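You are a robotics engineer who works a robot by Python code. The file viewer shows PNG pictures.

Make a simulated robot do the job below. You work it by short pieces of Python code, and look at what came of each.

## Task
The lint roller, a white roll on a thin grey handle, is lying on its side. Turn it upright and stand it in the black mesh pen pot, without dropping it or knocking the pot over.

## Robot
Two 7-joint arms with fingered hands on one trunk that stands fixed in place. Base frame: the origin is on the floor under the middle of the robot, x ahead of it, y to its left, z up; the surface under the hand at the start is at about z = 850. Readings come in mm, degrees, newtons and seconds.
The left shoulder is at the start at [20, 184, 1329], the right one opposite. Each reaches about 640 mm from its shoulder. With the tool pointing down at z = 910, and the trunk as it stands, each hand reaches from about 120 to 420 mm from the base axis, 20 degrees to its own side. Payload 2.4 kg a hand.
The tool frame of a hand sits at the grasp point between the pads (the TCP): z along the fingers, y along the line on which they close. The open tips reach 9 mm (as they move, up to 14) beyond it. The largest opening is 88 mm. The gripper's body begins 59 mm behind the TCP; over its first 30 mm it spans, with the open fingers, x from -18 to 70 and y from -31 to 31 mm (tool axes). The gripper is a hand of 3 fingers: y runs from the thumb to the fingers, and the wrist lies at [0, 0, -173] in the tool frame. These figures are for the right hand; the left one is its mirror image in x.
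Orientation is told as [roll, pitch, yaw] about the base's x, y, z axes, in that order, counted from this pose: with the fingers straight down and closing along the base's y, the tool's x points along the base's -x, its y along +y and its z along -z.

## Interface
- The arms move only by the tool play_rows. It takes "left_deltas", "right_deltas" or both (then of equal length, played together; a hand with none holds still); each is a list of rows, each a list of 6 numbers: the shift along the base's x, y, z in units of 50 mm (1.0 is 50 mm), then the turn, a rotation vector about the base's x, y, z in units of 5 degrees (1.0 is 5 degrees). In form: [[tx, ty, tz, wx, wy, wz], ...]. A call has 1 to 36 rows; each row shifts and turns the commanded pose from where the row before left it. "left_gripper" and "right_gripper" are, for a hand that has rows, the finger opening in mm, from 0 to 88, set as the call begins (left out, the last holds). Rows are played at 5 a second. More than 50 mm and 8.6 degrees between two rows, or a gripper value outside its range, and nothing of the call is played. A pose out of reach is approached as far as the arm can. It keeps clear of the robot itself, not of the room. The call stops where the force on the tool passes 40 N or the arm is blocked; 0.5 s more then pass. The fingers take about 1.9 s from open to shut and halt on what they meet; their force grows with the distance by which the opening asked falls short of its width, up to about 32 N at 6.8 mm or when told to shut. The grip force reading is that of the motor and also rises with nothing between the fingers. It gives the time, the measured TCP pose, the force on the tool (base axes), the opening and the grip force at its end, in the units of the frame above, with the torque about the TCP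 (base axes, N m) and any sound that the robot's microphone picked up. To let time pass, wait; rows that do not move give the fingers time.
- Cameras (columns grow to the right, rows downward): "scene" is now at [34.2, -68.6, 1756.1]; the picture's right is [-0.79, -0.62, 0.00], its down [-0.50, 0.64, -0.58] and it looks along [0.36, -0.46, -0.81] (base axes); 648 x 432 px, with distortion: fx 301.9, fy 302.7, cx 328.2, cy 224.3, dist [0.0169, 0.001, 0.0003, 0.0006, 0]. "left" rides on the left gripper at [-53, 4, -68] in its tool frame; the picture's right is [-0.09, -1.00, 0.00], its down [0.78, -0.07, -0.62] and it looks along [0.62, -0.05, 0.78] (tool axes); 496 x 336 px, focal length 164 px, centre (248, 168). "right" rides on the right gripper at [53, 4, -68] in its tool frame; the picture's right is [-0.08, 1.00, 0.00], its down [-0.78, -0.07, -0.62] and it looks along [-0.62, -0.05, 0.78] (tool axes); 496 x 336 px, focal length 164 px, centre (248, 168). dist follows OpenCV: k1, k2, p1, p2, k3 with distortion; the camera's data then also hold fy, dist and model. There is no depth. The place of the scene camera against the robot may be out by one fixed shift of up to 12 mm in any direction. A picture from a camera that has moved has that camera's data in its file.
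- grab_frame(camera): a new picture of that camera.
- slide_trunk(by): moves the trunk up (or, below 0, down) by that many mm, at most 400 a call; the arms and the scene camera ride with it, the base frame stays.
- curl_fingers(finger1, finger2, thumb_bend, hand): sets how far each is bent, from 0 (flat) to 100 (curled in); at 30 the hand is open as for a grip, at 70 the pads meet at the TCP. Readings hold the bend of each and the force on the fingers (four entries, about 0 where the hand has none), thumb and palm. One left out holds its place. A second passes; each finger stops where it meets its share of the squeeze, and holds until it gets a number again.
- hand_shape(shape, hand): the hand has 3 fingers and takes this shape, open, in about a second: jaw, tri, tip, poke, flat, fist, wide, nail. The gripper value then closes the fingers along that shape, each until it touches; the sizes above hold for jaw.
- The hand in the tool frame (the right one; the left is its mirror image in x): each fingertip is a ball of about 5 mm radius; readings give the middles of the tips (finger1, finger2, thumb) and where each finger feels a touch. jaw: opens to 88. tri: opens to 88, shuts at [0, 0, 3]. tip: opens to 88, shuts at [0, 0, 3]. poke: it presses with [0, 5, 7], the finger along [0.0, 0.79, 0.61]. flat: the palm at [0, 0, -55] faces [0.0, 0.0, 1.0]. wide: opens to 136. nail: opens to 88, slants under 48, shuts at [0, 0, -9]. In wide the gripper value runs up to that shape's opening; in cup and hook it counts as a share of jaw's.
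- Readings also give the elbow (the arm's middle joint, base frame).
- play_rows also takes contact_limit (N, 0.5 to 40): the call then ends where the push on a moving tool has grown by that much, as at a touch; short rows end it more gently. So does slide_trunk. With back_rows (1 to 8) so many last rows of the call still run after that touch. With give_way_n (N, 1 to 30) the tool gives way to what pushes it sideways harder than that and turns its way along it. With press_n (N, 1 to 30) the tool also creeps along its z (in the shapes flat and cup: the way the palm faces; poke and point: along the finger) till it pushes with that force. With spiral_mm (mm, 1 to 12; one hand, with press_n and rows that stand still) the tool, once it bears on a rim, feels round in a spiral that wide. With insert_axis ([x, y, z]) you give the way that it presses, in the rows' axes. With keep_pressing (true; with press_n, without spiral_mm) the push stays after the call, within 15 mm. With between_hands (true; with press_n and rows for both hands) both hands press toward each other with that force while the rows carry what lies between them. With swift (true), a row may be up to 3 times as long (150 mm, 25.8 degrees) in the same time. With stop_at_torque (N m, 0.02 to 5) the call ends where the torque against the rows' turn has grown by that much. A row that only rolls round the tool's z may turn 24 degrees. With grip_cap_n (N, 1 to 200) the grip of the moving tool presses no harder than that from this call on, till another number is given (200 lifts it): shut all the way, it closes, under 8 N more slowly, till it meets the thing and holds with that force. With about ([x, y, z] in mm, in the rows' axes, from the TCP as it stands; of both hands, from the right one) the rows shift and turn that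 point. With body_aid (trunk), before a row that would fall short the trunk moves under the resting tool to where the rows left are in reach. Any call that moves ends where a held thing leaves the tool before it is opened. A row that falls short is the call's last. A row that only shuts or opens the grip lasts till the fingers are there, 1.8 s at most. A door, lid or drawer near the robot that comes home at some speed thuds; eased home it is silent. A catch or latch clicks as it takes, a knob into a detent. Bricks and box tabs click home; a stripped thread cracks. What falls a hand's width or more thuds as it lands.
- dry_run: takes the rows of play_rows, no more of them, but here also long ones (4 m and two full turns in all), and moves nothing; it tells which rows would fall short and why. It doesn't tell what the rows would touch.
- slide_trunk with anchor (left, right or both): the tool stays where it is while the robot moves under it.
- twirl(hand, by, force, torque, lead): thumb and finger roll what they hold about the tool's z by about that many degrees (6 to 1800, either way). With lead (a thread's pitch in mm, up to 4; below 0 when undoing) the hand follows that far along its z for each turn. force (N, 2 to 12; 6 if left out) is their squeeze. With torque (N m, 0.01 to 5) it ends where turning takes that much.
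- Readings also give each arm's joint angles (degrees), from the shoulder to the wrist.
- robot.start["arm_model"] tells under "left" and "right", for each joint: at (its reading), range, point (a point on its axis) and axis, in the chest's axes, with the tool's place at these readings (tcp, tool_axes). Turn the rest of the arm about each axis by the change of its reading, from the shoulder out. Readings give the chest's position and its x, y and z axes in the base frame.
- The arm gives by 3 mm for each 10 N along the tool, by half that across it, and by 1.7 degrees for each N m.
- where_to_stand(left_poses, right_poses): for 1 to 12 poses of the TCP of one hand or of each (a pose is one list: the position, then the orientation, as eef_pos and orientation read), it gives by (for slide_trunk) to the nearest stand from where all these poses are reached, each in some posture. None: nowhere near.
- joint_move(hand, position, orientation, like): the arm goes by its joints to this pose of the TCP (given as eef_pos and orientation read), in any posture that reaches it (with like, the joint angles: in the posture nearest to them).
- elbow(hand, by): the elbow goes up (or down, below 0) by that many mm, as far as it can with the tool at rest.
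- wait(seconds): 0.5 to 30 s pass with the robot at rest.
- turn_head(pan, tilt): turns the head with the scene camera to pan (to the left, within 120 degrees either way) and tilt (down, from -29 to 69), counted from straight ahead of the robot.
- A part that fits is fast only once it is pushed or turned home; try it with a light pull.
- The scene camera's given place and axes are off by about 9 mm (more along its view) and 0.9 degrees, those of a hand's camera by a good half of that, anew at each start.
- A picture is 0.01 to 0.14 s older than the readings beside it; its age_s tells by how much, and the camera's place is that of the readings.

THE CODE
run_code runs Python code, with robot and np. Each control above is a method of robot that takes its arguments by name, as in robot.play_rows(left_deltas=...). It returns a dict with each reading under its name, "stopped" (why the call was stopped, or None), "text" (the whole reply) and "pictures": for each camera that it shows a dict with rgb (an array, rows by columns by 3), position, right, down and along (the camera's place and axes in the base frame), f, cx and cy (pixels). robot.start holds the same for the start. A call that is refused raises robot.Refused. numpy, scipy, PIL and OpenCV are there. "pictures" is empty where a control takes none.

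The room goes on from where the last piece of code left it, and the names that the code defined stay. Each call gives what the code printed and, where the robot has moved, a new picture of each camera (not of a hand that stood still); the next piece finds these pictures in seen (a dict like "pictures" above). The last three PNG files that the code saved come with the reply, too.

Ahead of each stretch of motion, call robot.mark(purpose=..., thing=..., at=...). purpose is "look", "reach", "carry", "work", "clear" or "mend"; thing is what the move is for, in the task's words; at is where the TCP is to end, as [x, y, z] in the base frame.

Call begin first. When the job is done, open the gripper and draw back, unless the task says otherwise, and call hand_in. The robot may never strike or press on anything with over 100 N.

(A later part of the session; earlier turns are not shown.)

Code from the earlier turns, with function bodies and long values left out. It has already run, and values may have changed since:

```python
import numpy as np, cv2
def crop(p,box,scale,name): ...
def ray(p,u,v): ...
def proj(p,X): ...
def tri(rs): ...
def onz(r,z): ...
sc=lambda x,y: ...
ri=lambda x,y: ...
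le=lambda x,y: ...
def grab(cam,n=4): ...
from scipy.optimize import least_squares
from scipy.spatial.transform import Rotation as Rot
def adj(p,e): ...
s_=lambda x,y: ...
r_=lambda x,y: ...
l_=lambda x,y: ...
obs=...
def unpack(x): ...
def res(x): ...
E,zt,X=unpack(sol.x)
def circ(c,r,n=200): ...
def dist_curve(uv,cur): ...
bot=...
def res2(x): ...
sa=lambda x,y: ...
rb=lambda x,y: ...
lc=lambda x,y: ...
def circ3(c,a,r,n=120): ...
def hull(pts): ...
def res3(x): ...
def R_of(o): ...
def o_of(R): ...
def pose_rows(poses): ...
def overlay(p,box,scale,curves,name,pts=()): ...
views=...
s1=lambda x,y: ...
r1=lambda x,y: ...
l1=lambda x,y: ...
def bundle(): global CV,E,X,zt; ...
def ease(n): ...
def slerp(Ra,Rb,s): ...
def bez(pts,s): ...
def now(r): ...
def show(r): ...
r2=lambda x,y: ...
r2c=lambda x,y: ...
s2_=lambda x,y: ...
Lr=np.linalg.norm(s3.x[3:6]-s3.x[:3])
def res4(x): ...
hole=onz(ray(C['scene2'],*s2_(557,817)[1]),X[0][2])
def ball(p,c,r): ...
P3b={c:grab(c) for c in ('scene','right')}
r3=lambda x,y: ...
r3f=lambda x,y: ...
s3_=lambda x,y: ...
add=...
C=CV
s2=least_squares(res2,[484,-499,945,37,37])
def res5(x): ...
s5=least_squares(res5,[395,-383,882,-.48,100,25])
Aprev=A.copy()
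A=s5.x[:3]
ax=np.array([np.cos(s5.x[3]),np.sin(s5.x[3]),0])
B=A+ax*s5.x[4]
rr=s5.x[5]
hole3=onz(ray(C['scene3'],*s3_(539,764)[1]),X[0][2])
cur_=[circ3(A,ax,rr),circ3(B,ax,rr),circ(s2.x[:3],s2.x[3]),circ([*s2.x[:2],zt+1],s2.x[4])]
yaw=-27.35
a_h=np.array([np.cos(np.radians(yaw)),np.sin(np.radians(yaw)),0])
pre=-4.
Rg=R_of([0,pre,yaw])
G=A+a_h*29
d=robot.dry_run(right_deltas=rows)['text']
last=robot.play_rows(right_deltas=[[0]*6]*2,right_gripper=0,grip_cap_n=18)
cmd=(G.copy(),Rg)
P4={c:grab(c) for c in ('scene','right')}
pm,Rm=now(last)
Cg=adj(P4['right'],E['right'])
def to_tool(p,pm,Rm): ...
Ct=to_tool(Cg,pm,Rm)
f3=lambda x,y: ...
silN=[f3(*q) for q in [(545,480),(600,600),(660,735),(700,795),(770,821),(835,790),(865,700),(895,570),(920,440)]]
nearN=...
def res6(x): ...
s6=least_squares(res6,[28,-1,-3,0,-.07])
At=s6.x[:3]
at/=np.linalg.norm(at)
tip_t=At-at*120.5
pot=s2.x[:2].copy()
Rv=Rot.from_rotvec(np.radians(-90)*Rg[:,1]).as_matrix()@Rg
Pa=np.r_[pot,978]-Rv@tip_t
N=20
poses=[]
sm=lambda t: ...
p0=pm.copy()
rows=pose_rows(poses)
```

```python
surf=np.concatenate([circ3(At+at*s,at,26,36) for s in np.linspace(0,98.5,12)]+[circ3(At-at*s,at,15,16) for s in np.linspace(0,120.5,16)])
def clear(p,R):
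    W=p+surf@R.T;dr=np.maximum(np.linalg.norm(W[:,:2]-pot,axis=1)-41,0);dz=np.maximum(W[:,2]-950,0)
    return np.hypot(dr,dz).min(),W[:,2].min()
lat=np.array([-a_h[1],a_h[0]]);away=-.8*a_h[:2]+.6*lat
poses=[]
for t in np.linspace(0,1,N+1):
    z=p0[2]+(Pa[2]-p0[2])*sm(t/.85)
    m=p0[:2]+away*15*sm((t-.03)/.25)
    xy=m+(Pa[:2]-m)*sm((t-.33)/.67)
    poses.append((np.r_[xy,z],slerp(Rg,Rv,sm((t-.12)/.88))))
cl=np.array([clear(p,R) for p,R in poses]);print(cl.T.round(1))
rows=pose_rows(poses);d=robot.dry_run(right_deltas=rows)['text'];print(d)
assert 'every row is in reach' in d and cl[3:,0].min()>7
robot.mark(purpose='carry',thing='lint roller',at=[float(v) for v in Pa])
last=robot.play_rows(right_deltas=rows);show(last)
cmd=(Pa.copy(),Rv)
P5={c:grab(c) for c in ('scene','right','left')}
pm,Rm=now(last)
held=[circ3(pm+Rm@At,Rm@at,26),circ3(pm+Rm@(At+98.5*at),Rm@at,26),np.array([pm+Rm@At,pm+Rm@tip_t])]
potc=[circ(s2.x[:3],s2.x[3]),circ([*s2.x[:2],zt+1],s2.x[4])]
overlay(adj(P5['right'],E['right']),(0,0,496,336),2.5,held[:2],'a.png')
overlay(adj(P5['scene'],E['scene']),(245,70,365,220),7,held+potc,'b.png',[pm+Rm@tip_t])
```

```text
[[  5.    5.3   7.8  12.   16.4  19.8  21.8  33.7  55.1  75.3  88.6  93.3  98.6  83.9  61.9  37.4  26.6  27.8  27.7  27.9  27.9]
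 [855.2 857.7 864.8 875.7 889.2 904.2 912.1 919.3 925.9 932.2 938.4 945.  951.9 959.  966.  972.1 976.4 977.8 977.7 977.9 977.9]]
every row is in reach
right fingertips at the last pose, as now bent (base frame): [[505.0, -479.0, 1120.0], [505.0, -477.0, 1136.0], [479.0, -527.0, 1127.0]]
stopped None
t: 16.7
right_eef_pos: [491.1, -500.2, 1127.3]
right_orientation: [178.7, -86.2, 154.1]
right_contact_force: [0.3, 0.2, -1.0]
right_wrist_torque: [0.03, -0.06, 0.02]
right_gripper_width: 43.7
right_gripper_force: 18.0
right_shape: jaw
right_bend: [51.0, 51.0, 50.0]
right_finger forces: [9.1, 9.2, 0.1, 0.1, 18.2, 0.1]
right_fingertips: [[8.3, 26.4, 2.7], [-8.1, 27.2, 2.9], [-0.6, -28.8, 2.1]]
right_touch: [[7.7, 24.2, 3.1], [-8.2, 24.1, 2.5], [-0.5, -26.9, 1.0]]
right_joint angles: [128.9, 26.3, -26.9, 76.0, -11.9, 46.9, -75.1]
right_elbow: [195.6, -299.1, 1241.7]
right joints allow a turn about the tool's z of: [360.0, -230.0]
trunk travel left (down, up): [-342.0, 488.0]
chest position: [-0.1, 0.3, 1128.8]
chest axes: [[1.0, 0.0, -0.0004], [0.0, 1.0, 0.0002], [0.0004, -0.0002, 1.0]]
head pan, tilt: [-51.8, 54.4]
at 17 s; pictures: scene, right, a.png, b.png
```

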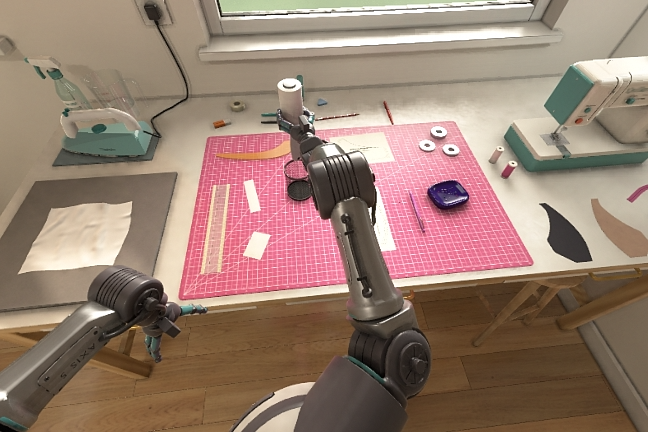

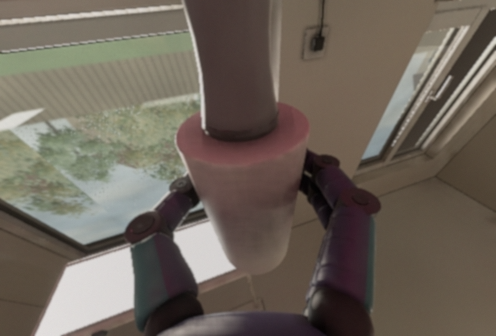

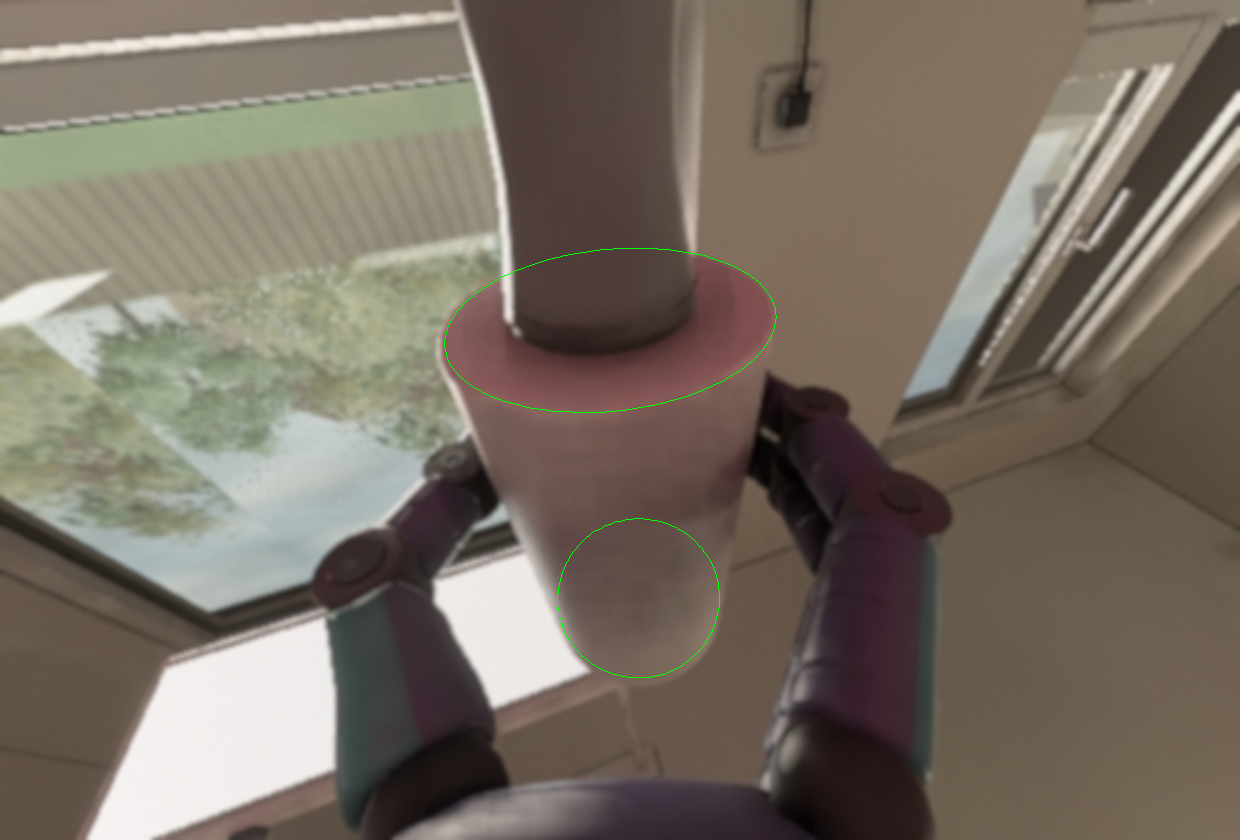

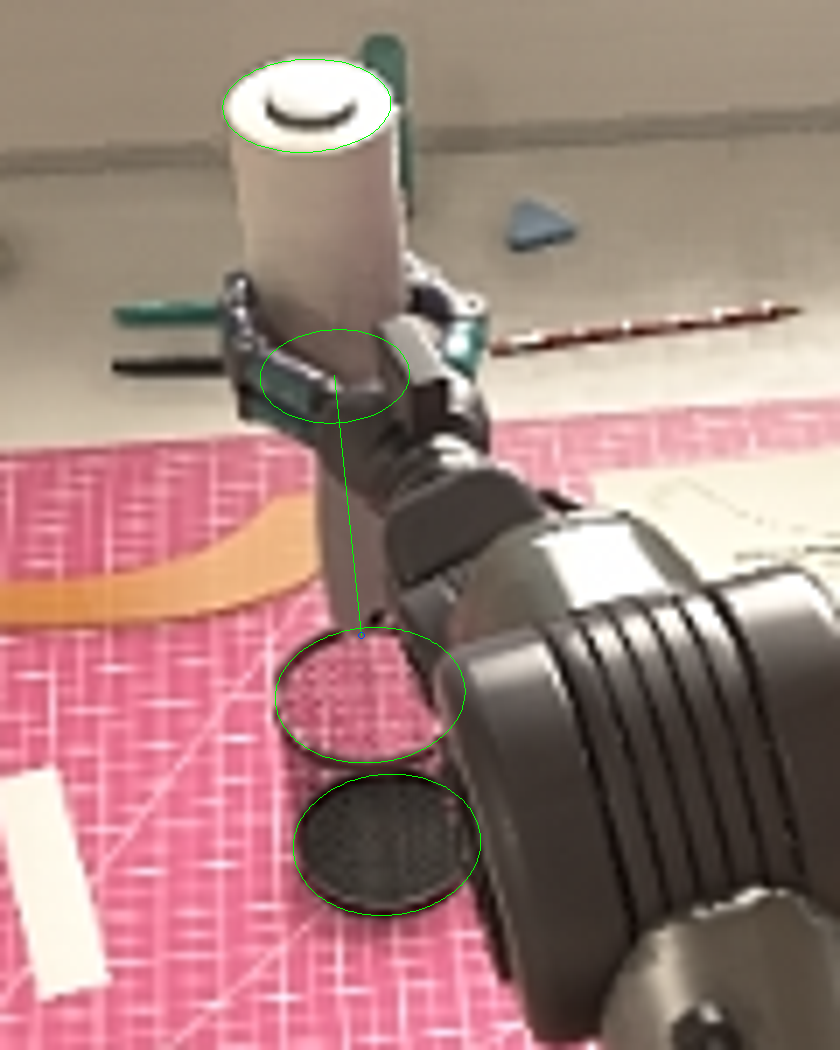

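```python
pm,Rm=now(last);p0=(pm+cmd[0])/2
ball_t=tip_t+at*9          # middle of the handle's rounded end
Rp=Rot.from_rotvec(np.radians(-11)*Rg[:,1]).as_matrix()@Rv
b0=p0+Rv@ball_t;b1=np.r_[pot-a_h[:2]*9,879]
poses=[]
for t in np.linspace(0,1,14):
    R=slerp(Rv,Rp,sm((t-.2)/.8))
    b=np.r_[b0[:2]+(b1[:2]-b0[:2])*sm((t-.2)/.8),b0[2]+(b1[2]-b0[2])*sm(t)]
    poses.append((b-R@ball_t,R))
rows=pose_rows(poses);Pb=poses[-1][0];print(Pb,Rp@at)
d=robot.dry_run(right_deltas=rows+[[0,0,-.4,0,0,0]])['text'];print(d)
assert 'every row is in reach' in d
robot.mark(purpose='carry',thing='lint roller',at=[float(v) for v in Pb-[0,0,11]])
last=robot.play_rows(right_deltas=rows);print(last['stopped'],last['right_eef_pos'],last['right_contact_force'])
if last['stopped'] is None and last['right_contact_force'][2]<1.5:
    last=robot.play_rows(right_deltas=[[0,0,-1.2/50,0,0,0]]*17,contact_limit=2)
show(last)
P6={c:grab(c) for c in ('scene','right','left')}
pm,Rm=now(last);print('tip',pm+Rm@tip_t)
held=[circ3(pm+Rm@At,Rm@at,26),circ3(pm+Rm@(At+98.5*at),Rm@at,26),np.array([pm+Rm@At,pm+Rm@tip_t])]
overlay(adj(P6['right'],E['right']),(0,0,496,336),2.5,held[:2],'a.png')
overlay(adj(P6['scene'],E['scene']),(255,105,355,220),9,held+potc,'b.png',[pm+Rm@tip_t])
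```

```text
[ 457.922 -483.362 1016.524] [-0.176  0.084  0.981]
every row is in reach
right fingertips at the last pose, as now bent (base frame): [[474.0, -463.0, 990.0], [471.0, -460.0, 1006.0], [446.0, -510.0, 998.0]]
None [457.1, -483.5, 1016.5] [0.1, -0.1, -0.3]
stopped stopped in row 13 (right hand): the force on the tool changed by as much as was asked; the commanded pose now lies on the row's line, as far along as the tool got
t: 22.7
right_eef_pos: [457.5, -484.4, 1004.1]
right_orientation: [-180.0, -75.1, 152.4]
right_contact_force: [0.1, 0.3, -0.3]
right_wrist_torque: [-0.01, -0.02, 0.0]
right_gripper_width: 43.7
right_gripper_force: 18.0
right_shape: jaw
right_bend: [51.0, 51.0, 50.0]
right_finger forces: [9.1, 9.2, 0.0, 0.0, 18.3, 0.0]
right_fingertips: [[8.3, 26.4, 2.7], [-8.1, 27.2, 2.9], [-0.6, -28.8, 2.1]]
right_touch: [[8.2, 23.4, 2.9], [-7.5, 24.1, 2.6], [-0.6, -27.2, 0.7]]
right_joint angles: [100.8, 30.4, -16.2, 72.7, -2.3, 78.8, -78.1]
right_elbow: [224.3, -310.3, 1145.0]
right joints allow a turn about the tool's z of: [290.0, -160.0]
trunk travel left (down, up): [-343.0, 487.0]
chest position: [-0.2, 0.4, 1128.8]
chest axes: [[1.0, 0.0, -0.0003], [0.0, 1.0, 0.0001], [0.0003, -0.0001, 1.0]]
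head pan, tilt: [-51.8, 54.4]
stopped in row 13 (right hand): the force on the tool changed by as much as was asked; the commanded pose now lies on the row's line, as far along as the tool got
tip [ 478.172 -497.311  857.706]
at 23 s; pictures: scene, right, a.png, b.png
```

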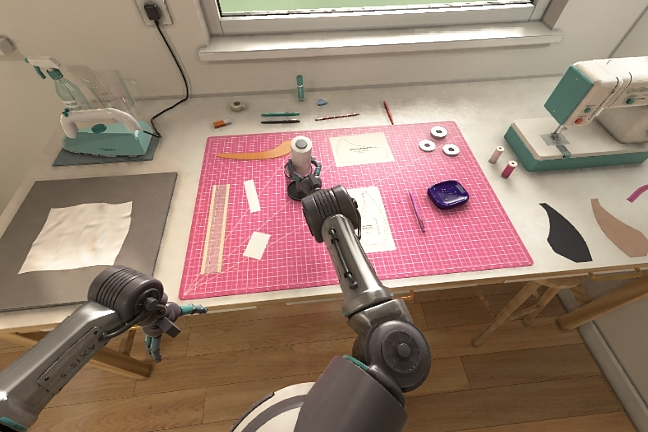

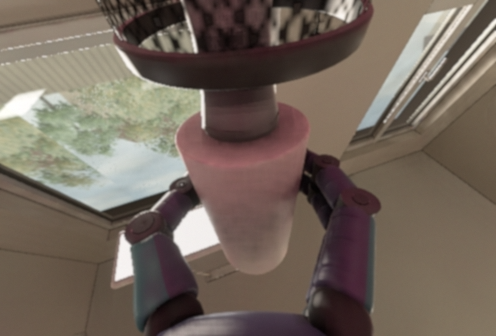

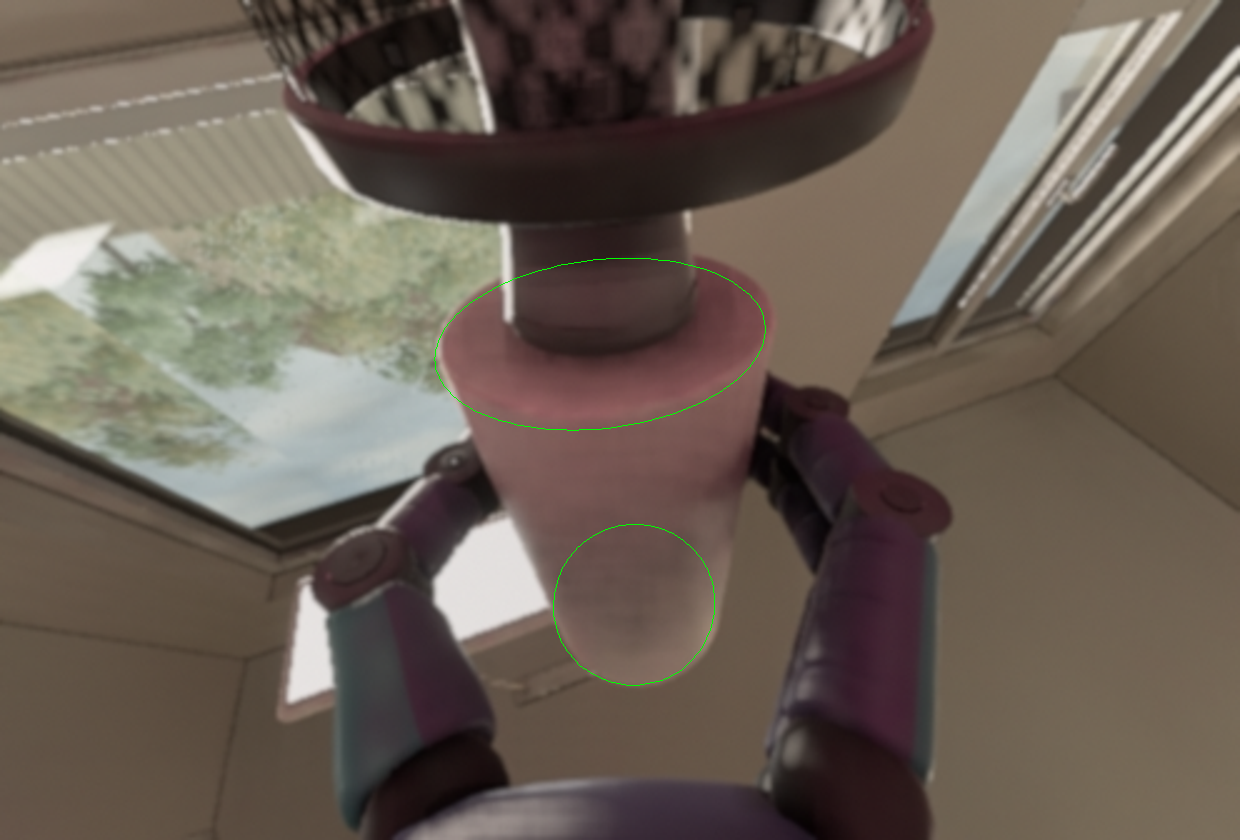

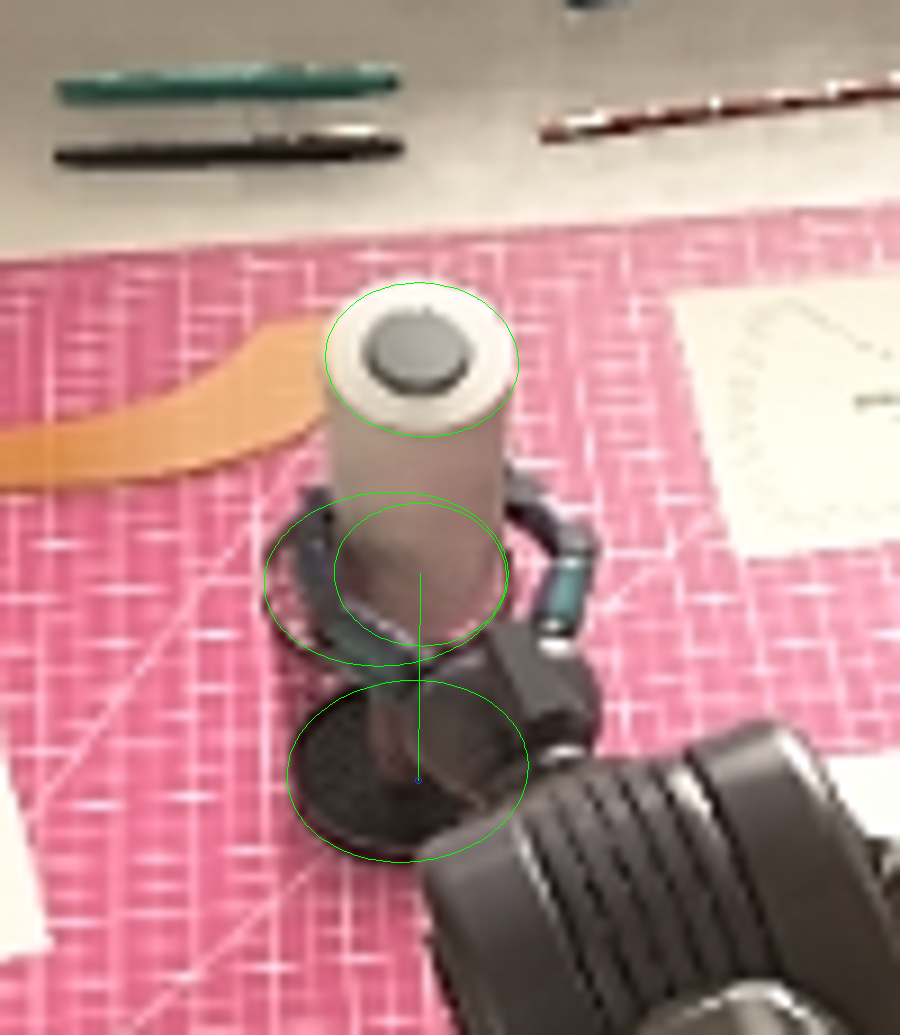

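```python
f25=lambda x,y:np.array([x/2.5-.5,y/2.5-.5])
top=[f25(*q) for q in [(350,190),(420,215),(520,225),(620,222),(720,205),(820,168),(890,122)]]
low=[f25(*q) for q in [(284,98),(310,122),(400,147),(500,153),(620,145),(740,122),(860,85),(922,52),(934,22)]]
farin=[f25(*q) for q in [(350,105),(400,72),(455,55),(700,18),(780,22),(860,50)]]
up_t=Rm.T@np.array([0,0,1.])
for Ro in (39.5,40.5,41.5):
    def res7(x):
        c=x[:3]
        c1=proj(Ct,circ3(c,up_t,Ro,240));c2=proj(Ct,circ3(c-up_t*x[3],up_t,Ro,240));c3=proj(Ct,circ3(c,up_t,Ro-x[4],240))
        return [dist_curve(q,c1) for q in top]+[dist_curve(q,c2) for q in low]+[.5*dist_curve(q,c3) for q in farin]
    s7=least_squares(res7,np.r_[Rm.T@(np.r_[pot,950]-pm),7,3]);c=s7.x[:3]
    s=((c-At)@up_t)/(at@up_t);q=At+at*s;dv=Rm@(q-c);dt=Rm@(tip_t+at*9-c)
    print(Ro,s7.x,round(s7.cost,1),'rim base',pm+Rm@c,'axis at rim: along',round(dv@a_h,1),'lat',round(dv[:2]@lat,1),'s',round(s,1),'tip along',round(dt@a_h,1),round(dt[:2]@lat,1))
crop(P6['right'],(90,0,400,160),4.5,'a.png')
```

```text
39.5 [55.746 -0.227  9.103  5.945  1.074] 5.6 rim base [ 477.893 -495.318  952.569] axis at rim: along -17.5 lat -2.2 s -23.8 tip along -0.6 -1.7
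40.5 [55.781 -0.298 11.066  6.096  1.102] 5.6 rim base [ 479.55  -496.263  953.04 ] axis at rim: along -19.5 lat -2.1 s -23.3 tip along -2.5 -1.6
41.5 [55.816 -0.368 13.028  6.246  1.129] 5.6 rim base [ 481.206 -497.209  953.511] axis at rim: along -21.5 lat -2.0 s -22.9 tip along -4.4 -1.5
at 23 s; pictures: a.png
```

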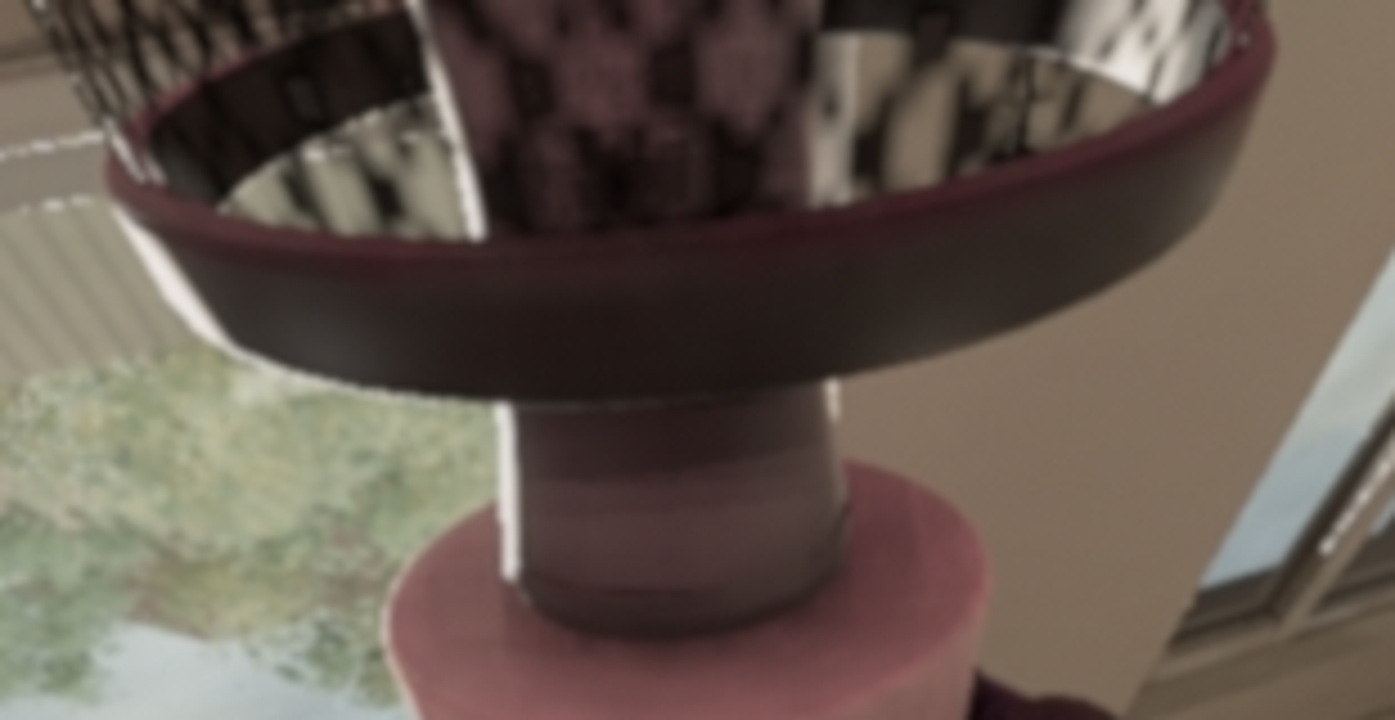

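```python
dv=-a_h*6+np.r_[lat*1.5,0]
robot.mark(purpose='carry',thing='lint roller',at=[float(v) for v in pm+dv])
last=robot.play_rows(right_deltas=[[float(v) for v in np.r_[dv*w/50,0,0,0]] for w in (.3,.4,.3)],contact_limit=2);show(last)
P7={c:grab(c) for c in ('scene','right')}
pm,Rm=now(last)
crop(P7['right'],(0,0,496,336),2.5,'a.png')
overlay(adj(P7['scene'],E['scene']),(255,105,355,220),9,potc,'b.png',[pm+Rm@tip_t])
```

```text
stopped None
t: 23.6
right_eef_pos: [454.6, -480.4, 1004.5]
right_orientation: [-179.8, -75.1, 152.3]
right_contact_force: [-0.1, 0.5, 0.5]
right_wrist_torque: [0.02, 0.01, -0.02]
right_gripper_width: 43.7
right_gripper_force: 18.0
right_shape: jaw
right_bend: [51.0, 51.0, 50.0]
right_finger forces: [9.0, 9.3, 0.0, 0.1, 18.5, 0.0]
right_fingertips: [[8.3, 26.4, 2.7], [-7.0, 26.5, 2.6], [-0.6, -28.8, 2.1]]
right_touch: [[8.3, 24.2, 3.4], [-8.1, 24.2, 2.6], [0.4, -27.3, 0.8]]
right_joint angles: [101.6, 30.2, -16.4, 75.0, -2.3, 80.5, -78.3]
right_elbow: [224.2, -308.4, 1145.3]
right joints allow a turn about the tool's z of: [290.0, -160.0]
trunk travel left (down, up): [-343.0, 487.0]
chest position: [-0.3, 0.4, 1128.8]
chest axes: [[1.0, 0.0, -0.0002], [0.0, 1.0, 0.0], [0.0002, 0.0, 1.0]]
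head pan, tilt: [-51.8, 54.4]
at 24 s; pictures: scene, right, a.png, b.png
```

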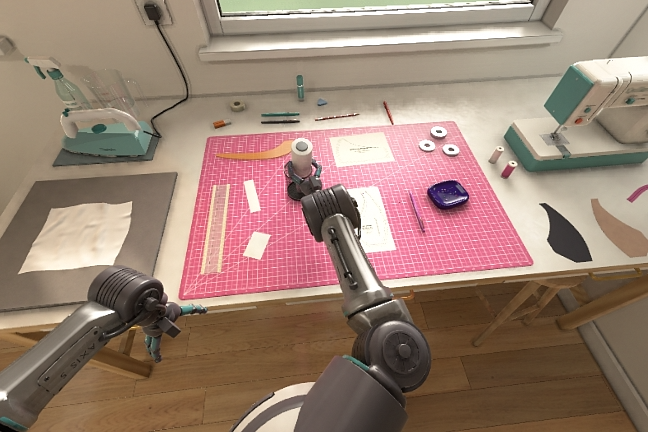

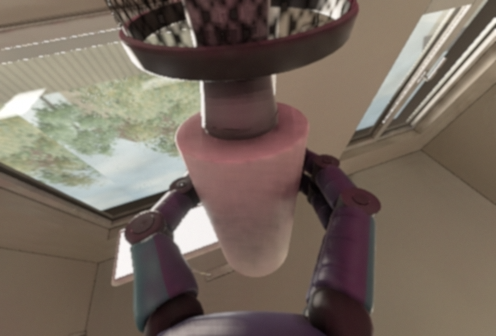

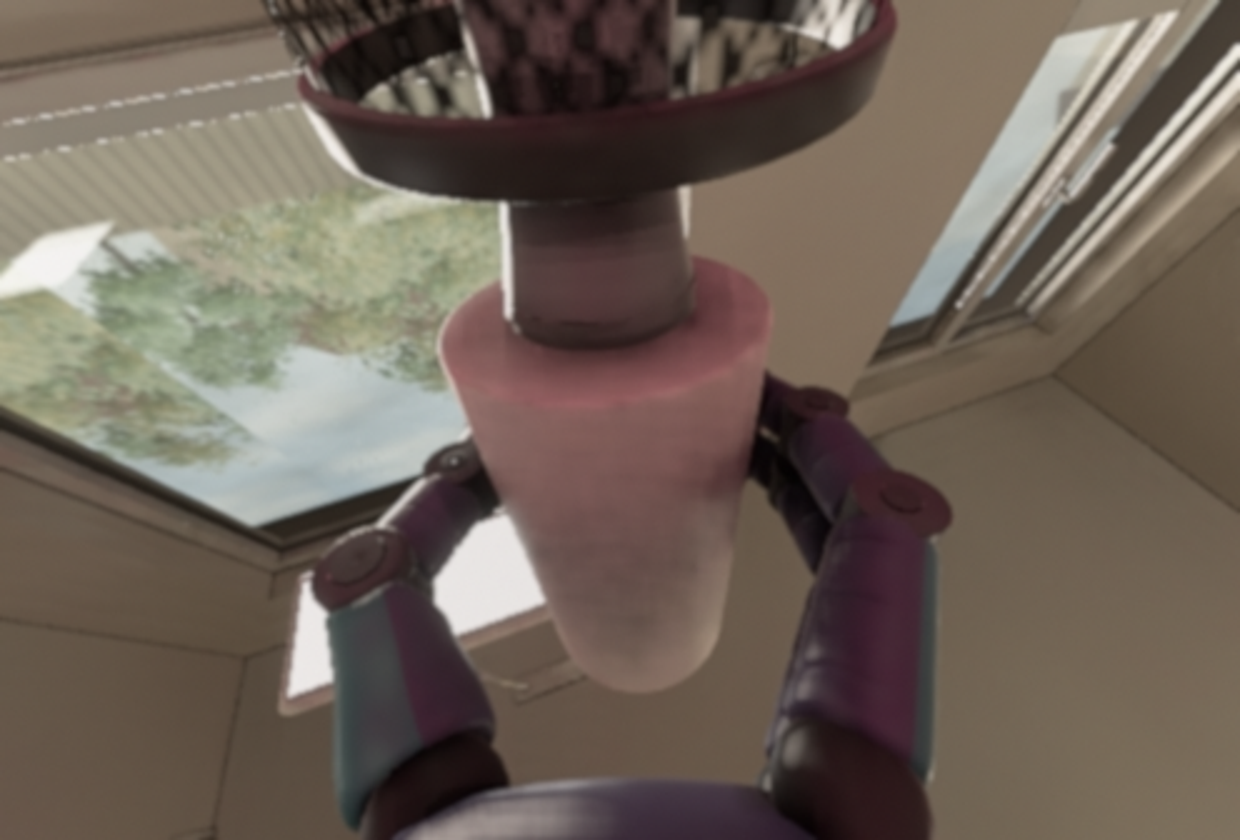

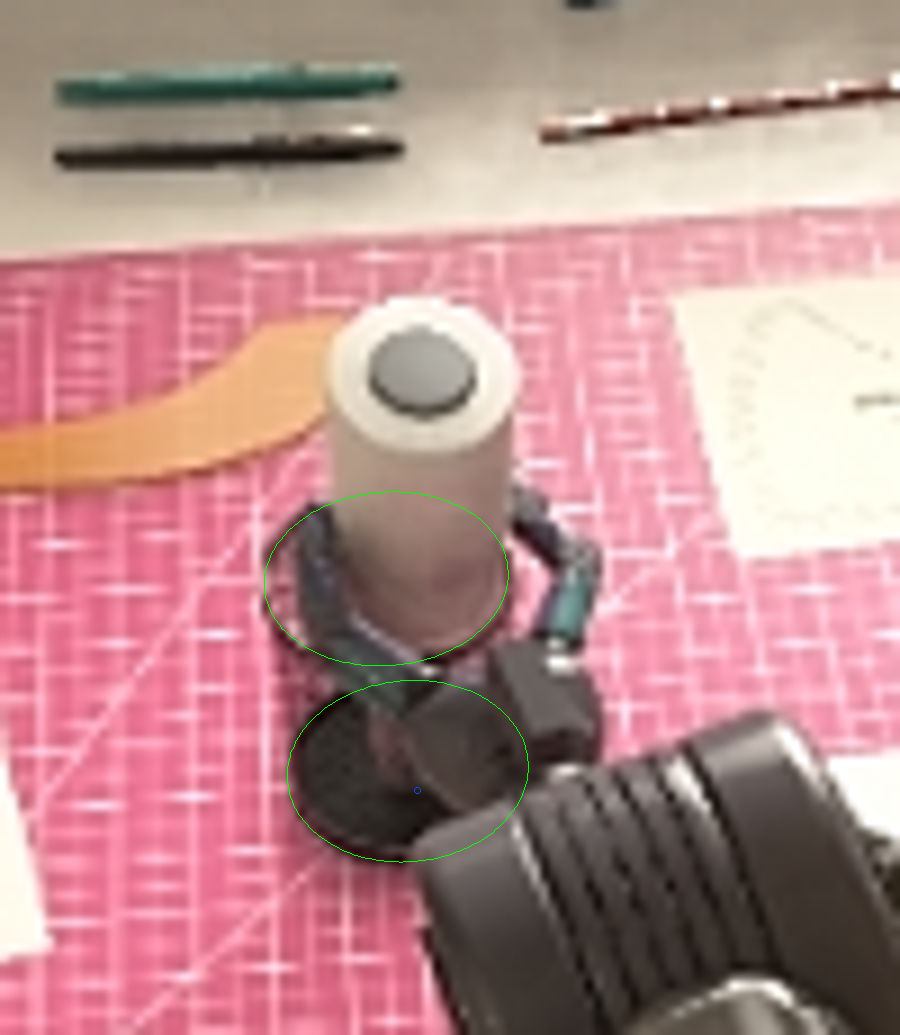

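```python
out=pm-a_h*105+[0,0,15]
robot.mark(purpose='clear',thing='lint roller',at=[float(v) for v in out])
last=robot.play_rows(right_deltas=[[0]*6]*4,right_gripper=80);show(last)
P8={c:grab(c) for c in ('scene','right')}
crop(P8['right'],(0,0,496,336),2.5,'a.png')
overlay(adj(P8['scene'],E['scene']),(255,105,355,220),9,potc,'b.png')
```

```text
stopped None
t: 26.0
right_eef_pos: [454.8, -480.6, 1004.4]
right_orientation: [-179.7, -75.1, 152.5]
right_contact_force: [1.4, -0.5, -0.3]
right_mean force: [-0.1, 0.06, 0.14]
right_wrist_torque: [-0.02, -0.01, 0.03]
right_gripper_width: 79.6
right_gripper_force: 0.0
right_shape: jaw
right_bend: [34.0, 34.0, 35.0]
right_finger forces: [0.0, 0.1, 0.1, 0.0, 0.0, 0.0]
right_fingertips: [[7.3, 44.8, 4.3], [-7.6, 44.8, 3.9], [-0.1, -46.2, 1.7]]
right_joint angles: [101.6, 30.2, -16.4, 75.0, -2.3, 80.4, -78.3]
right_elbow: [224.2, -308.4, 1145.3]
right joints allow a turn about the tool's z of: [290.0, -160.0]
trunk travel left (down, up): [-343.0, 487.0]
chest position: [-0.2, 0.3, 1128.8]
chest axes: [[1.0, 0.0, -0.0003], [0.0, 1.0, 0.0001], [0.0003, -0.0001, 1.0]]
head pan, tilt: [-51.8, 54.4]
at 26 s; pictures: scene, right, a.png, b.png
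```

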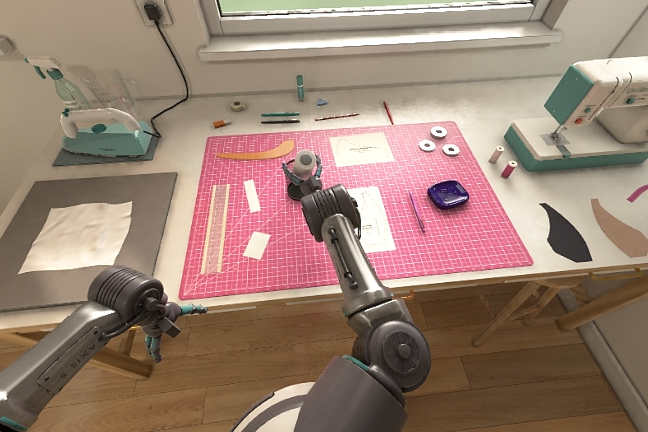

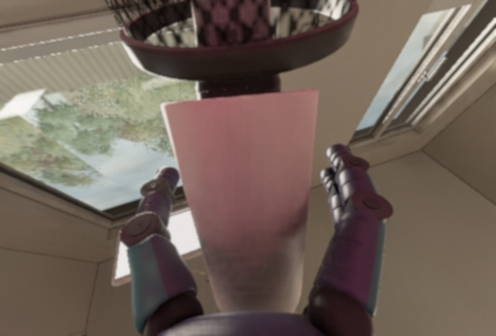

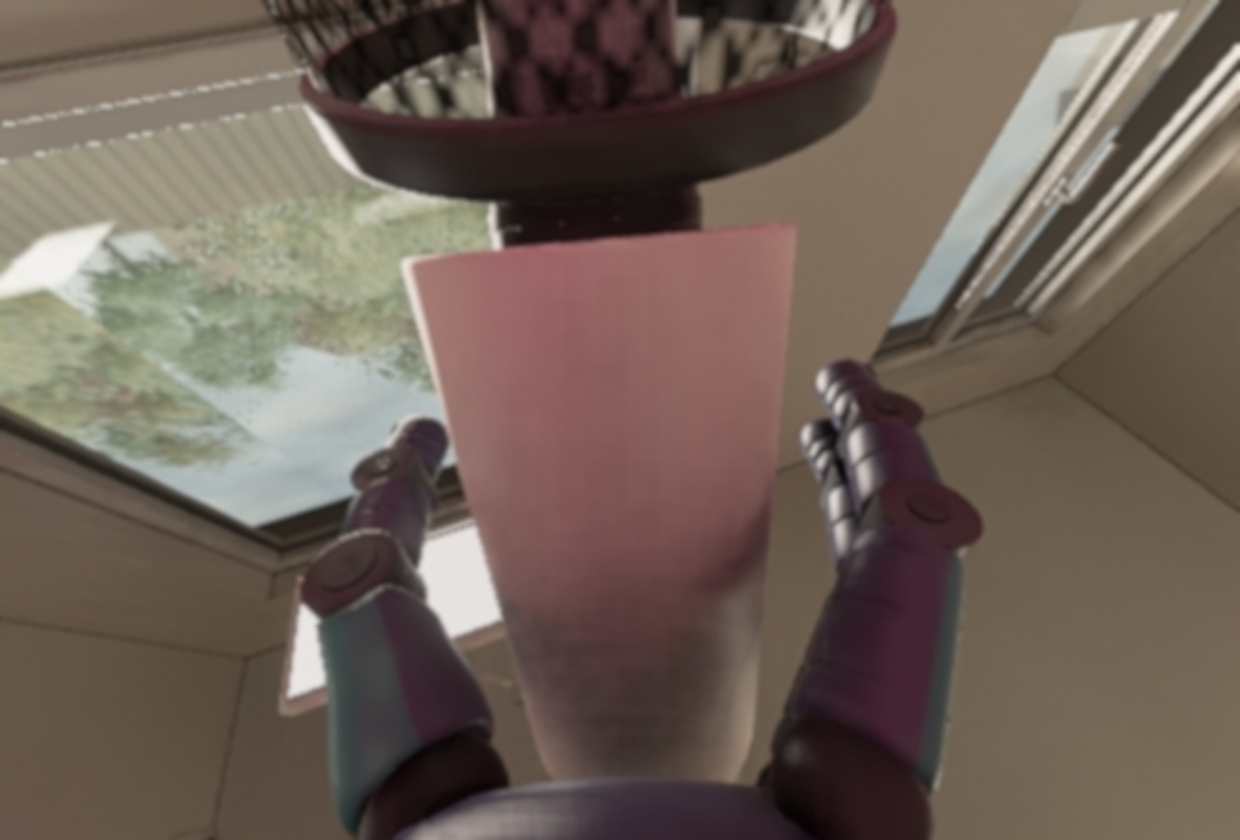

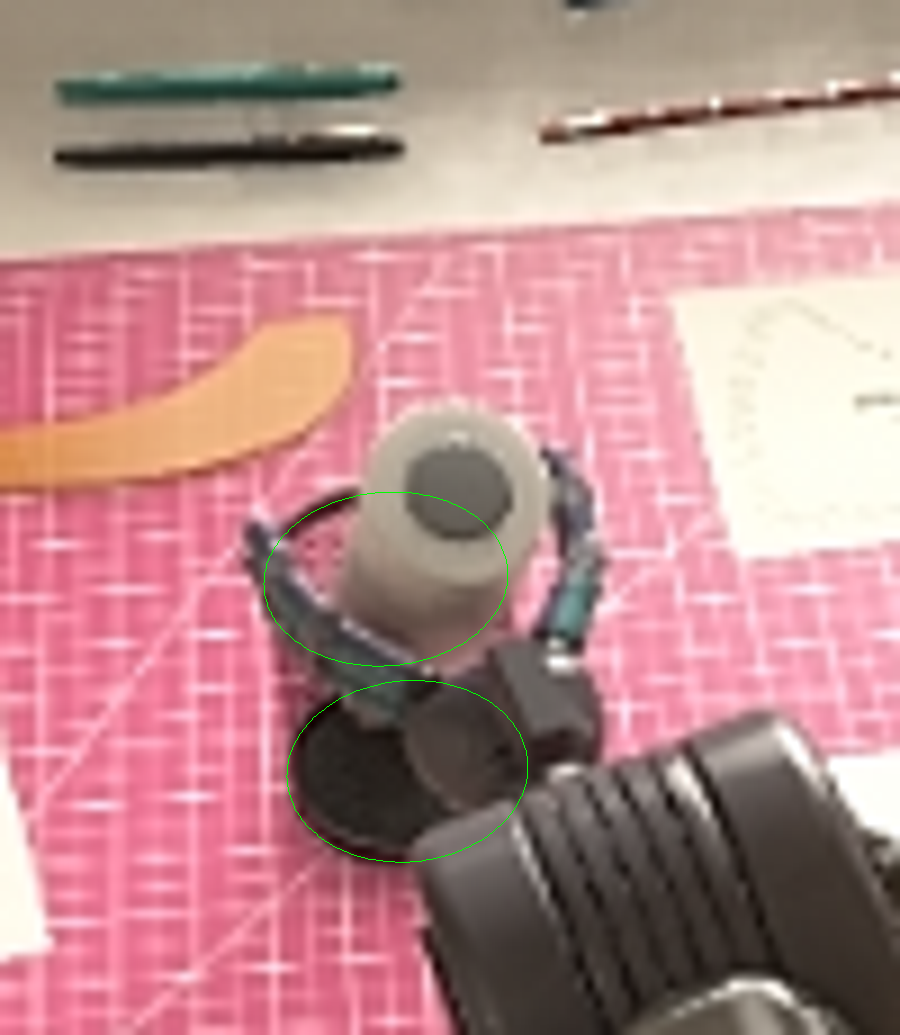

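```python
pm,Rm=now(last)
Cs=adj(P8['scene'],E['scene'])
s9=lambda x,y:np.array([255+x/9-.5,105+y/9-.5])
silN=[f25(*q) for q in [(404,264),(440,420),(490,585),(540,755),(795,228),(782,420),(765,600),(750,745),(500,250),(600,240),(700,230)]]
topS=[s9(*q) for q in [(456,400),(365,480),(552,495),(455,585),(395,420),(522,428)]]
def res8(x):
    A_=x[:3];a_=np.array([-1,x[3],x[4]]);a_/=np.linalg.norm(a_);B_=A_+a_*98.5
    c1=proj(Ct,circ3(A_,a_,26));c2=proj(Ct,circ3(B_,a_,26));h=hull(np.r_[c1,c2])
    cs=proj(Cs,circ3(pm+Rm@B_,Rm@a_,26))
    return [dist_curve(q,h) for q in silN]+[dist_curve(q,cs) for q in topS]
s8=least_squares(res8,[36,-1,-12,0,-.2]);print(s8.x,s8.cost)
A8=s8.x[:3];a8=np.array([-1,s8.x[3],s8.x[4]]);a8/=np.linalg.norm(a8);aw=Rm@a8
print('lean',np.degrees(np.arccos(aw[2])),aw,'tip',pm+Rm@(A8-a8*120.5),'roll start',pm+Rm@A8)
for s in (0,20,40,60,98):print(s,A8+a8*s)
overlay(Cs,(255,105,355,220),9,potc+[circ3(pm+Rm@(A8+a8*98.5),aw,26),circ3(pm+Rm@A8,aw,26)],'b.png',[pm+Rm@(A8-a8*120.5)])
```

```text
[38.125 -2.314 -8.375  0.005 -0.238] 0.5027116221548743
lean 28.276467122074912 [-0.419  0.222  0.881] tip [ 505.683 -510.206  859.286] roll start [ 455.238 -483.486  965.407]
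0 [38.125 -2.314 -8.375]
20 [ 18.667  -2.222 -13.002]
40 [ -0.79   -2.131 -17.628]
60 [-20.247  -2.039 -22.254]
98 [-57.216  -1.864 -31.044]
at 26 s; pictures: b.png
```

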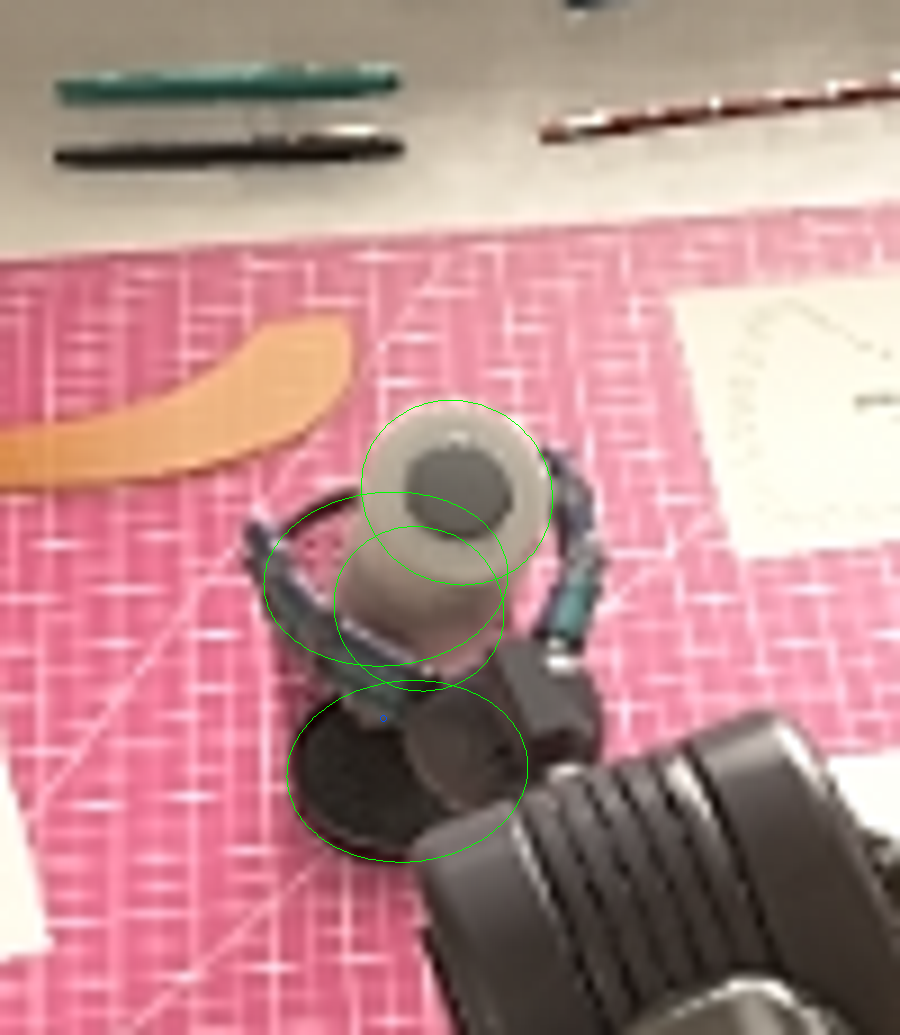

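```python
out=pm-a_h*135+[0,0,25]
Ro_=Rot.from_rotvec(np.radians(15)*Rg[:,1]).as_matrix()@Rm
poses=[(bez([pm,pm-a_h*75,out],s),slerp(Rm,Ro_,sm((s-.3)/.7))) for s in ease(11)]
rows=pose_rows(poses);d=robot.dry_run(right_deltas=rows)['text'];print(d)
assert 'every row is in reach' in d
robot.mark(purpose='clear',thing='lint roller',at=[float(v) for v in out])
last=robot.play_rows(right_deltas=rows,right_gripper=88);show(last)
P9={c:grab(c) for c in ('scene','right')}
rc=[circ3(pm+Rm@(A8+a8*98.5),aw,26),circ3(pm+Rm@A8,aw,26)]
overlay(adj(P9['right'],E['right']),(0,0,496,336),2.5,rc,'a.png')
overlay(adj(P9['scene'],E['scene']),(255,105,355,220),9,potc+rc,'b.png')
crop(P9['scene'],(0,40,648,340),2.3,'c.png')
```

```text
every row is in reach
right fingertips at the last pose, as now bent (base frame): [[357.0, -380.0, 1021.0], [357.0, -380.0, 1037.0], [314.0, -459.0, 1029.0]]
stopped None
t: 28.5
right_eef_pos: [332.5, -417.7, 1029.7]
right_orientation: [102.3, -89.8, -129.7]
right_contact_force: [0.3, -0.1, 0.4]
right_wrist_torque: [-0.01, -0.02, -0.01]
right_gripper_width: 87.3
right_gripper_force: 0.0
right_shape: jaw
right_bend: [30.0, 30.0, 31.0]
right_finger forces: [0.1, 0.0, 0.0, 0.1, 0.0, 0.1]
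right_fingertips: [[7.4, 49.3, 3.4], [-7.6, 48.7, 3.6], [-0.1, -49.9, 2.1]]
right_joint angles: [128.7, 23.1, -33.6, 130.1, -10.5, 96.3, -77.6]
right_elbow: [198.5, -289.2, 1246.7]
right joints allow a turn about the tool's z of: [300.0, -280.0]
trunk travel left (down, up): [-343.0, 487.0]
chest position: [-0.2, 0.5, 1128.6]
chest axes: [[1.0, 0.0, -0.0003], [0.0, 1.0, 0.0], [0.0003, 0.0, 1.0]]
head pan, tilt: [-51.8, 54.4]
at 29 s; pictures: scene, right, a.png, b.png, c.png
```

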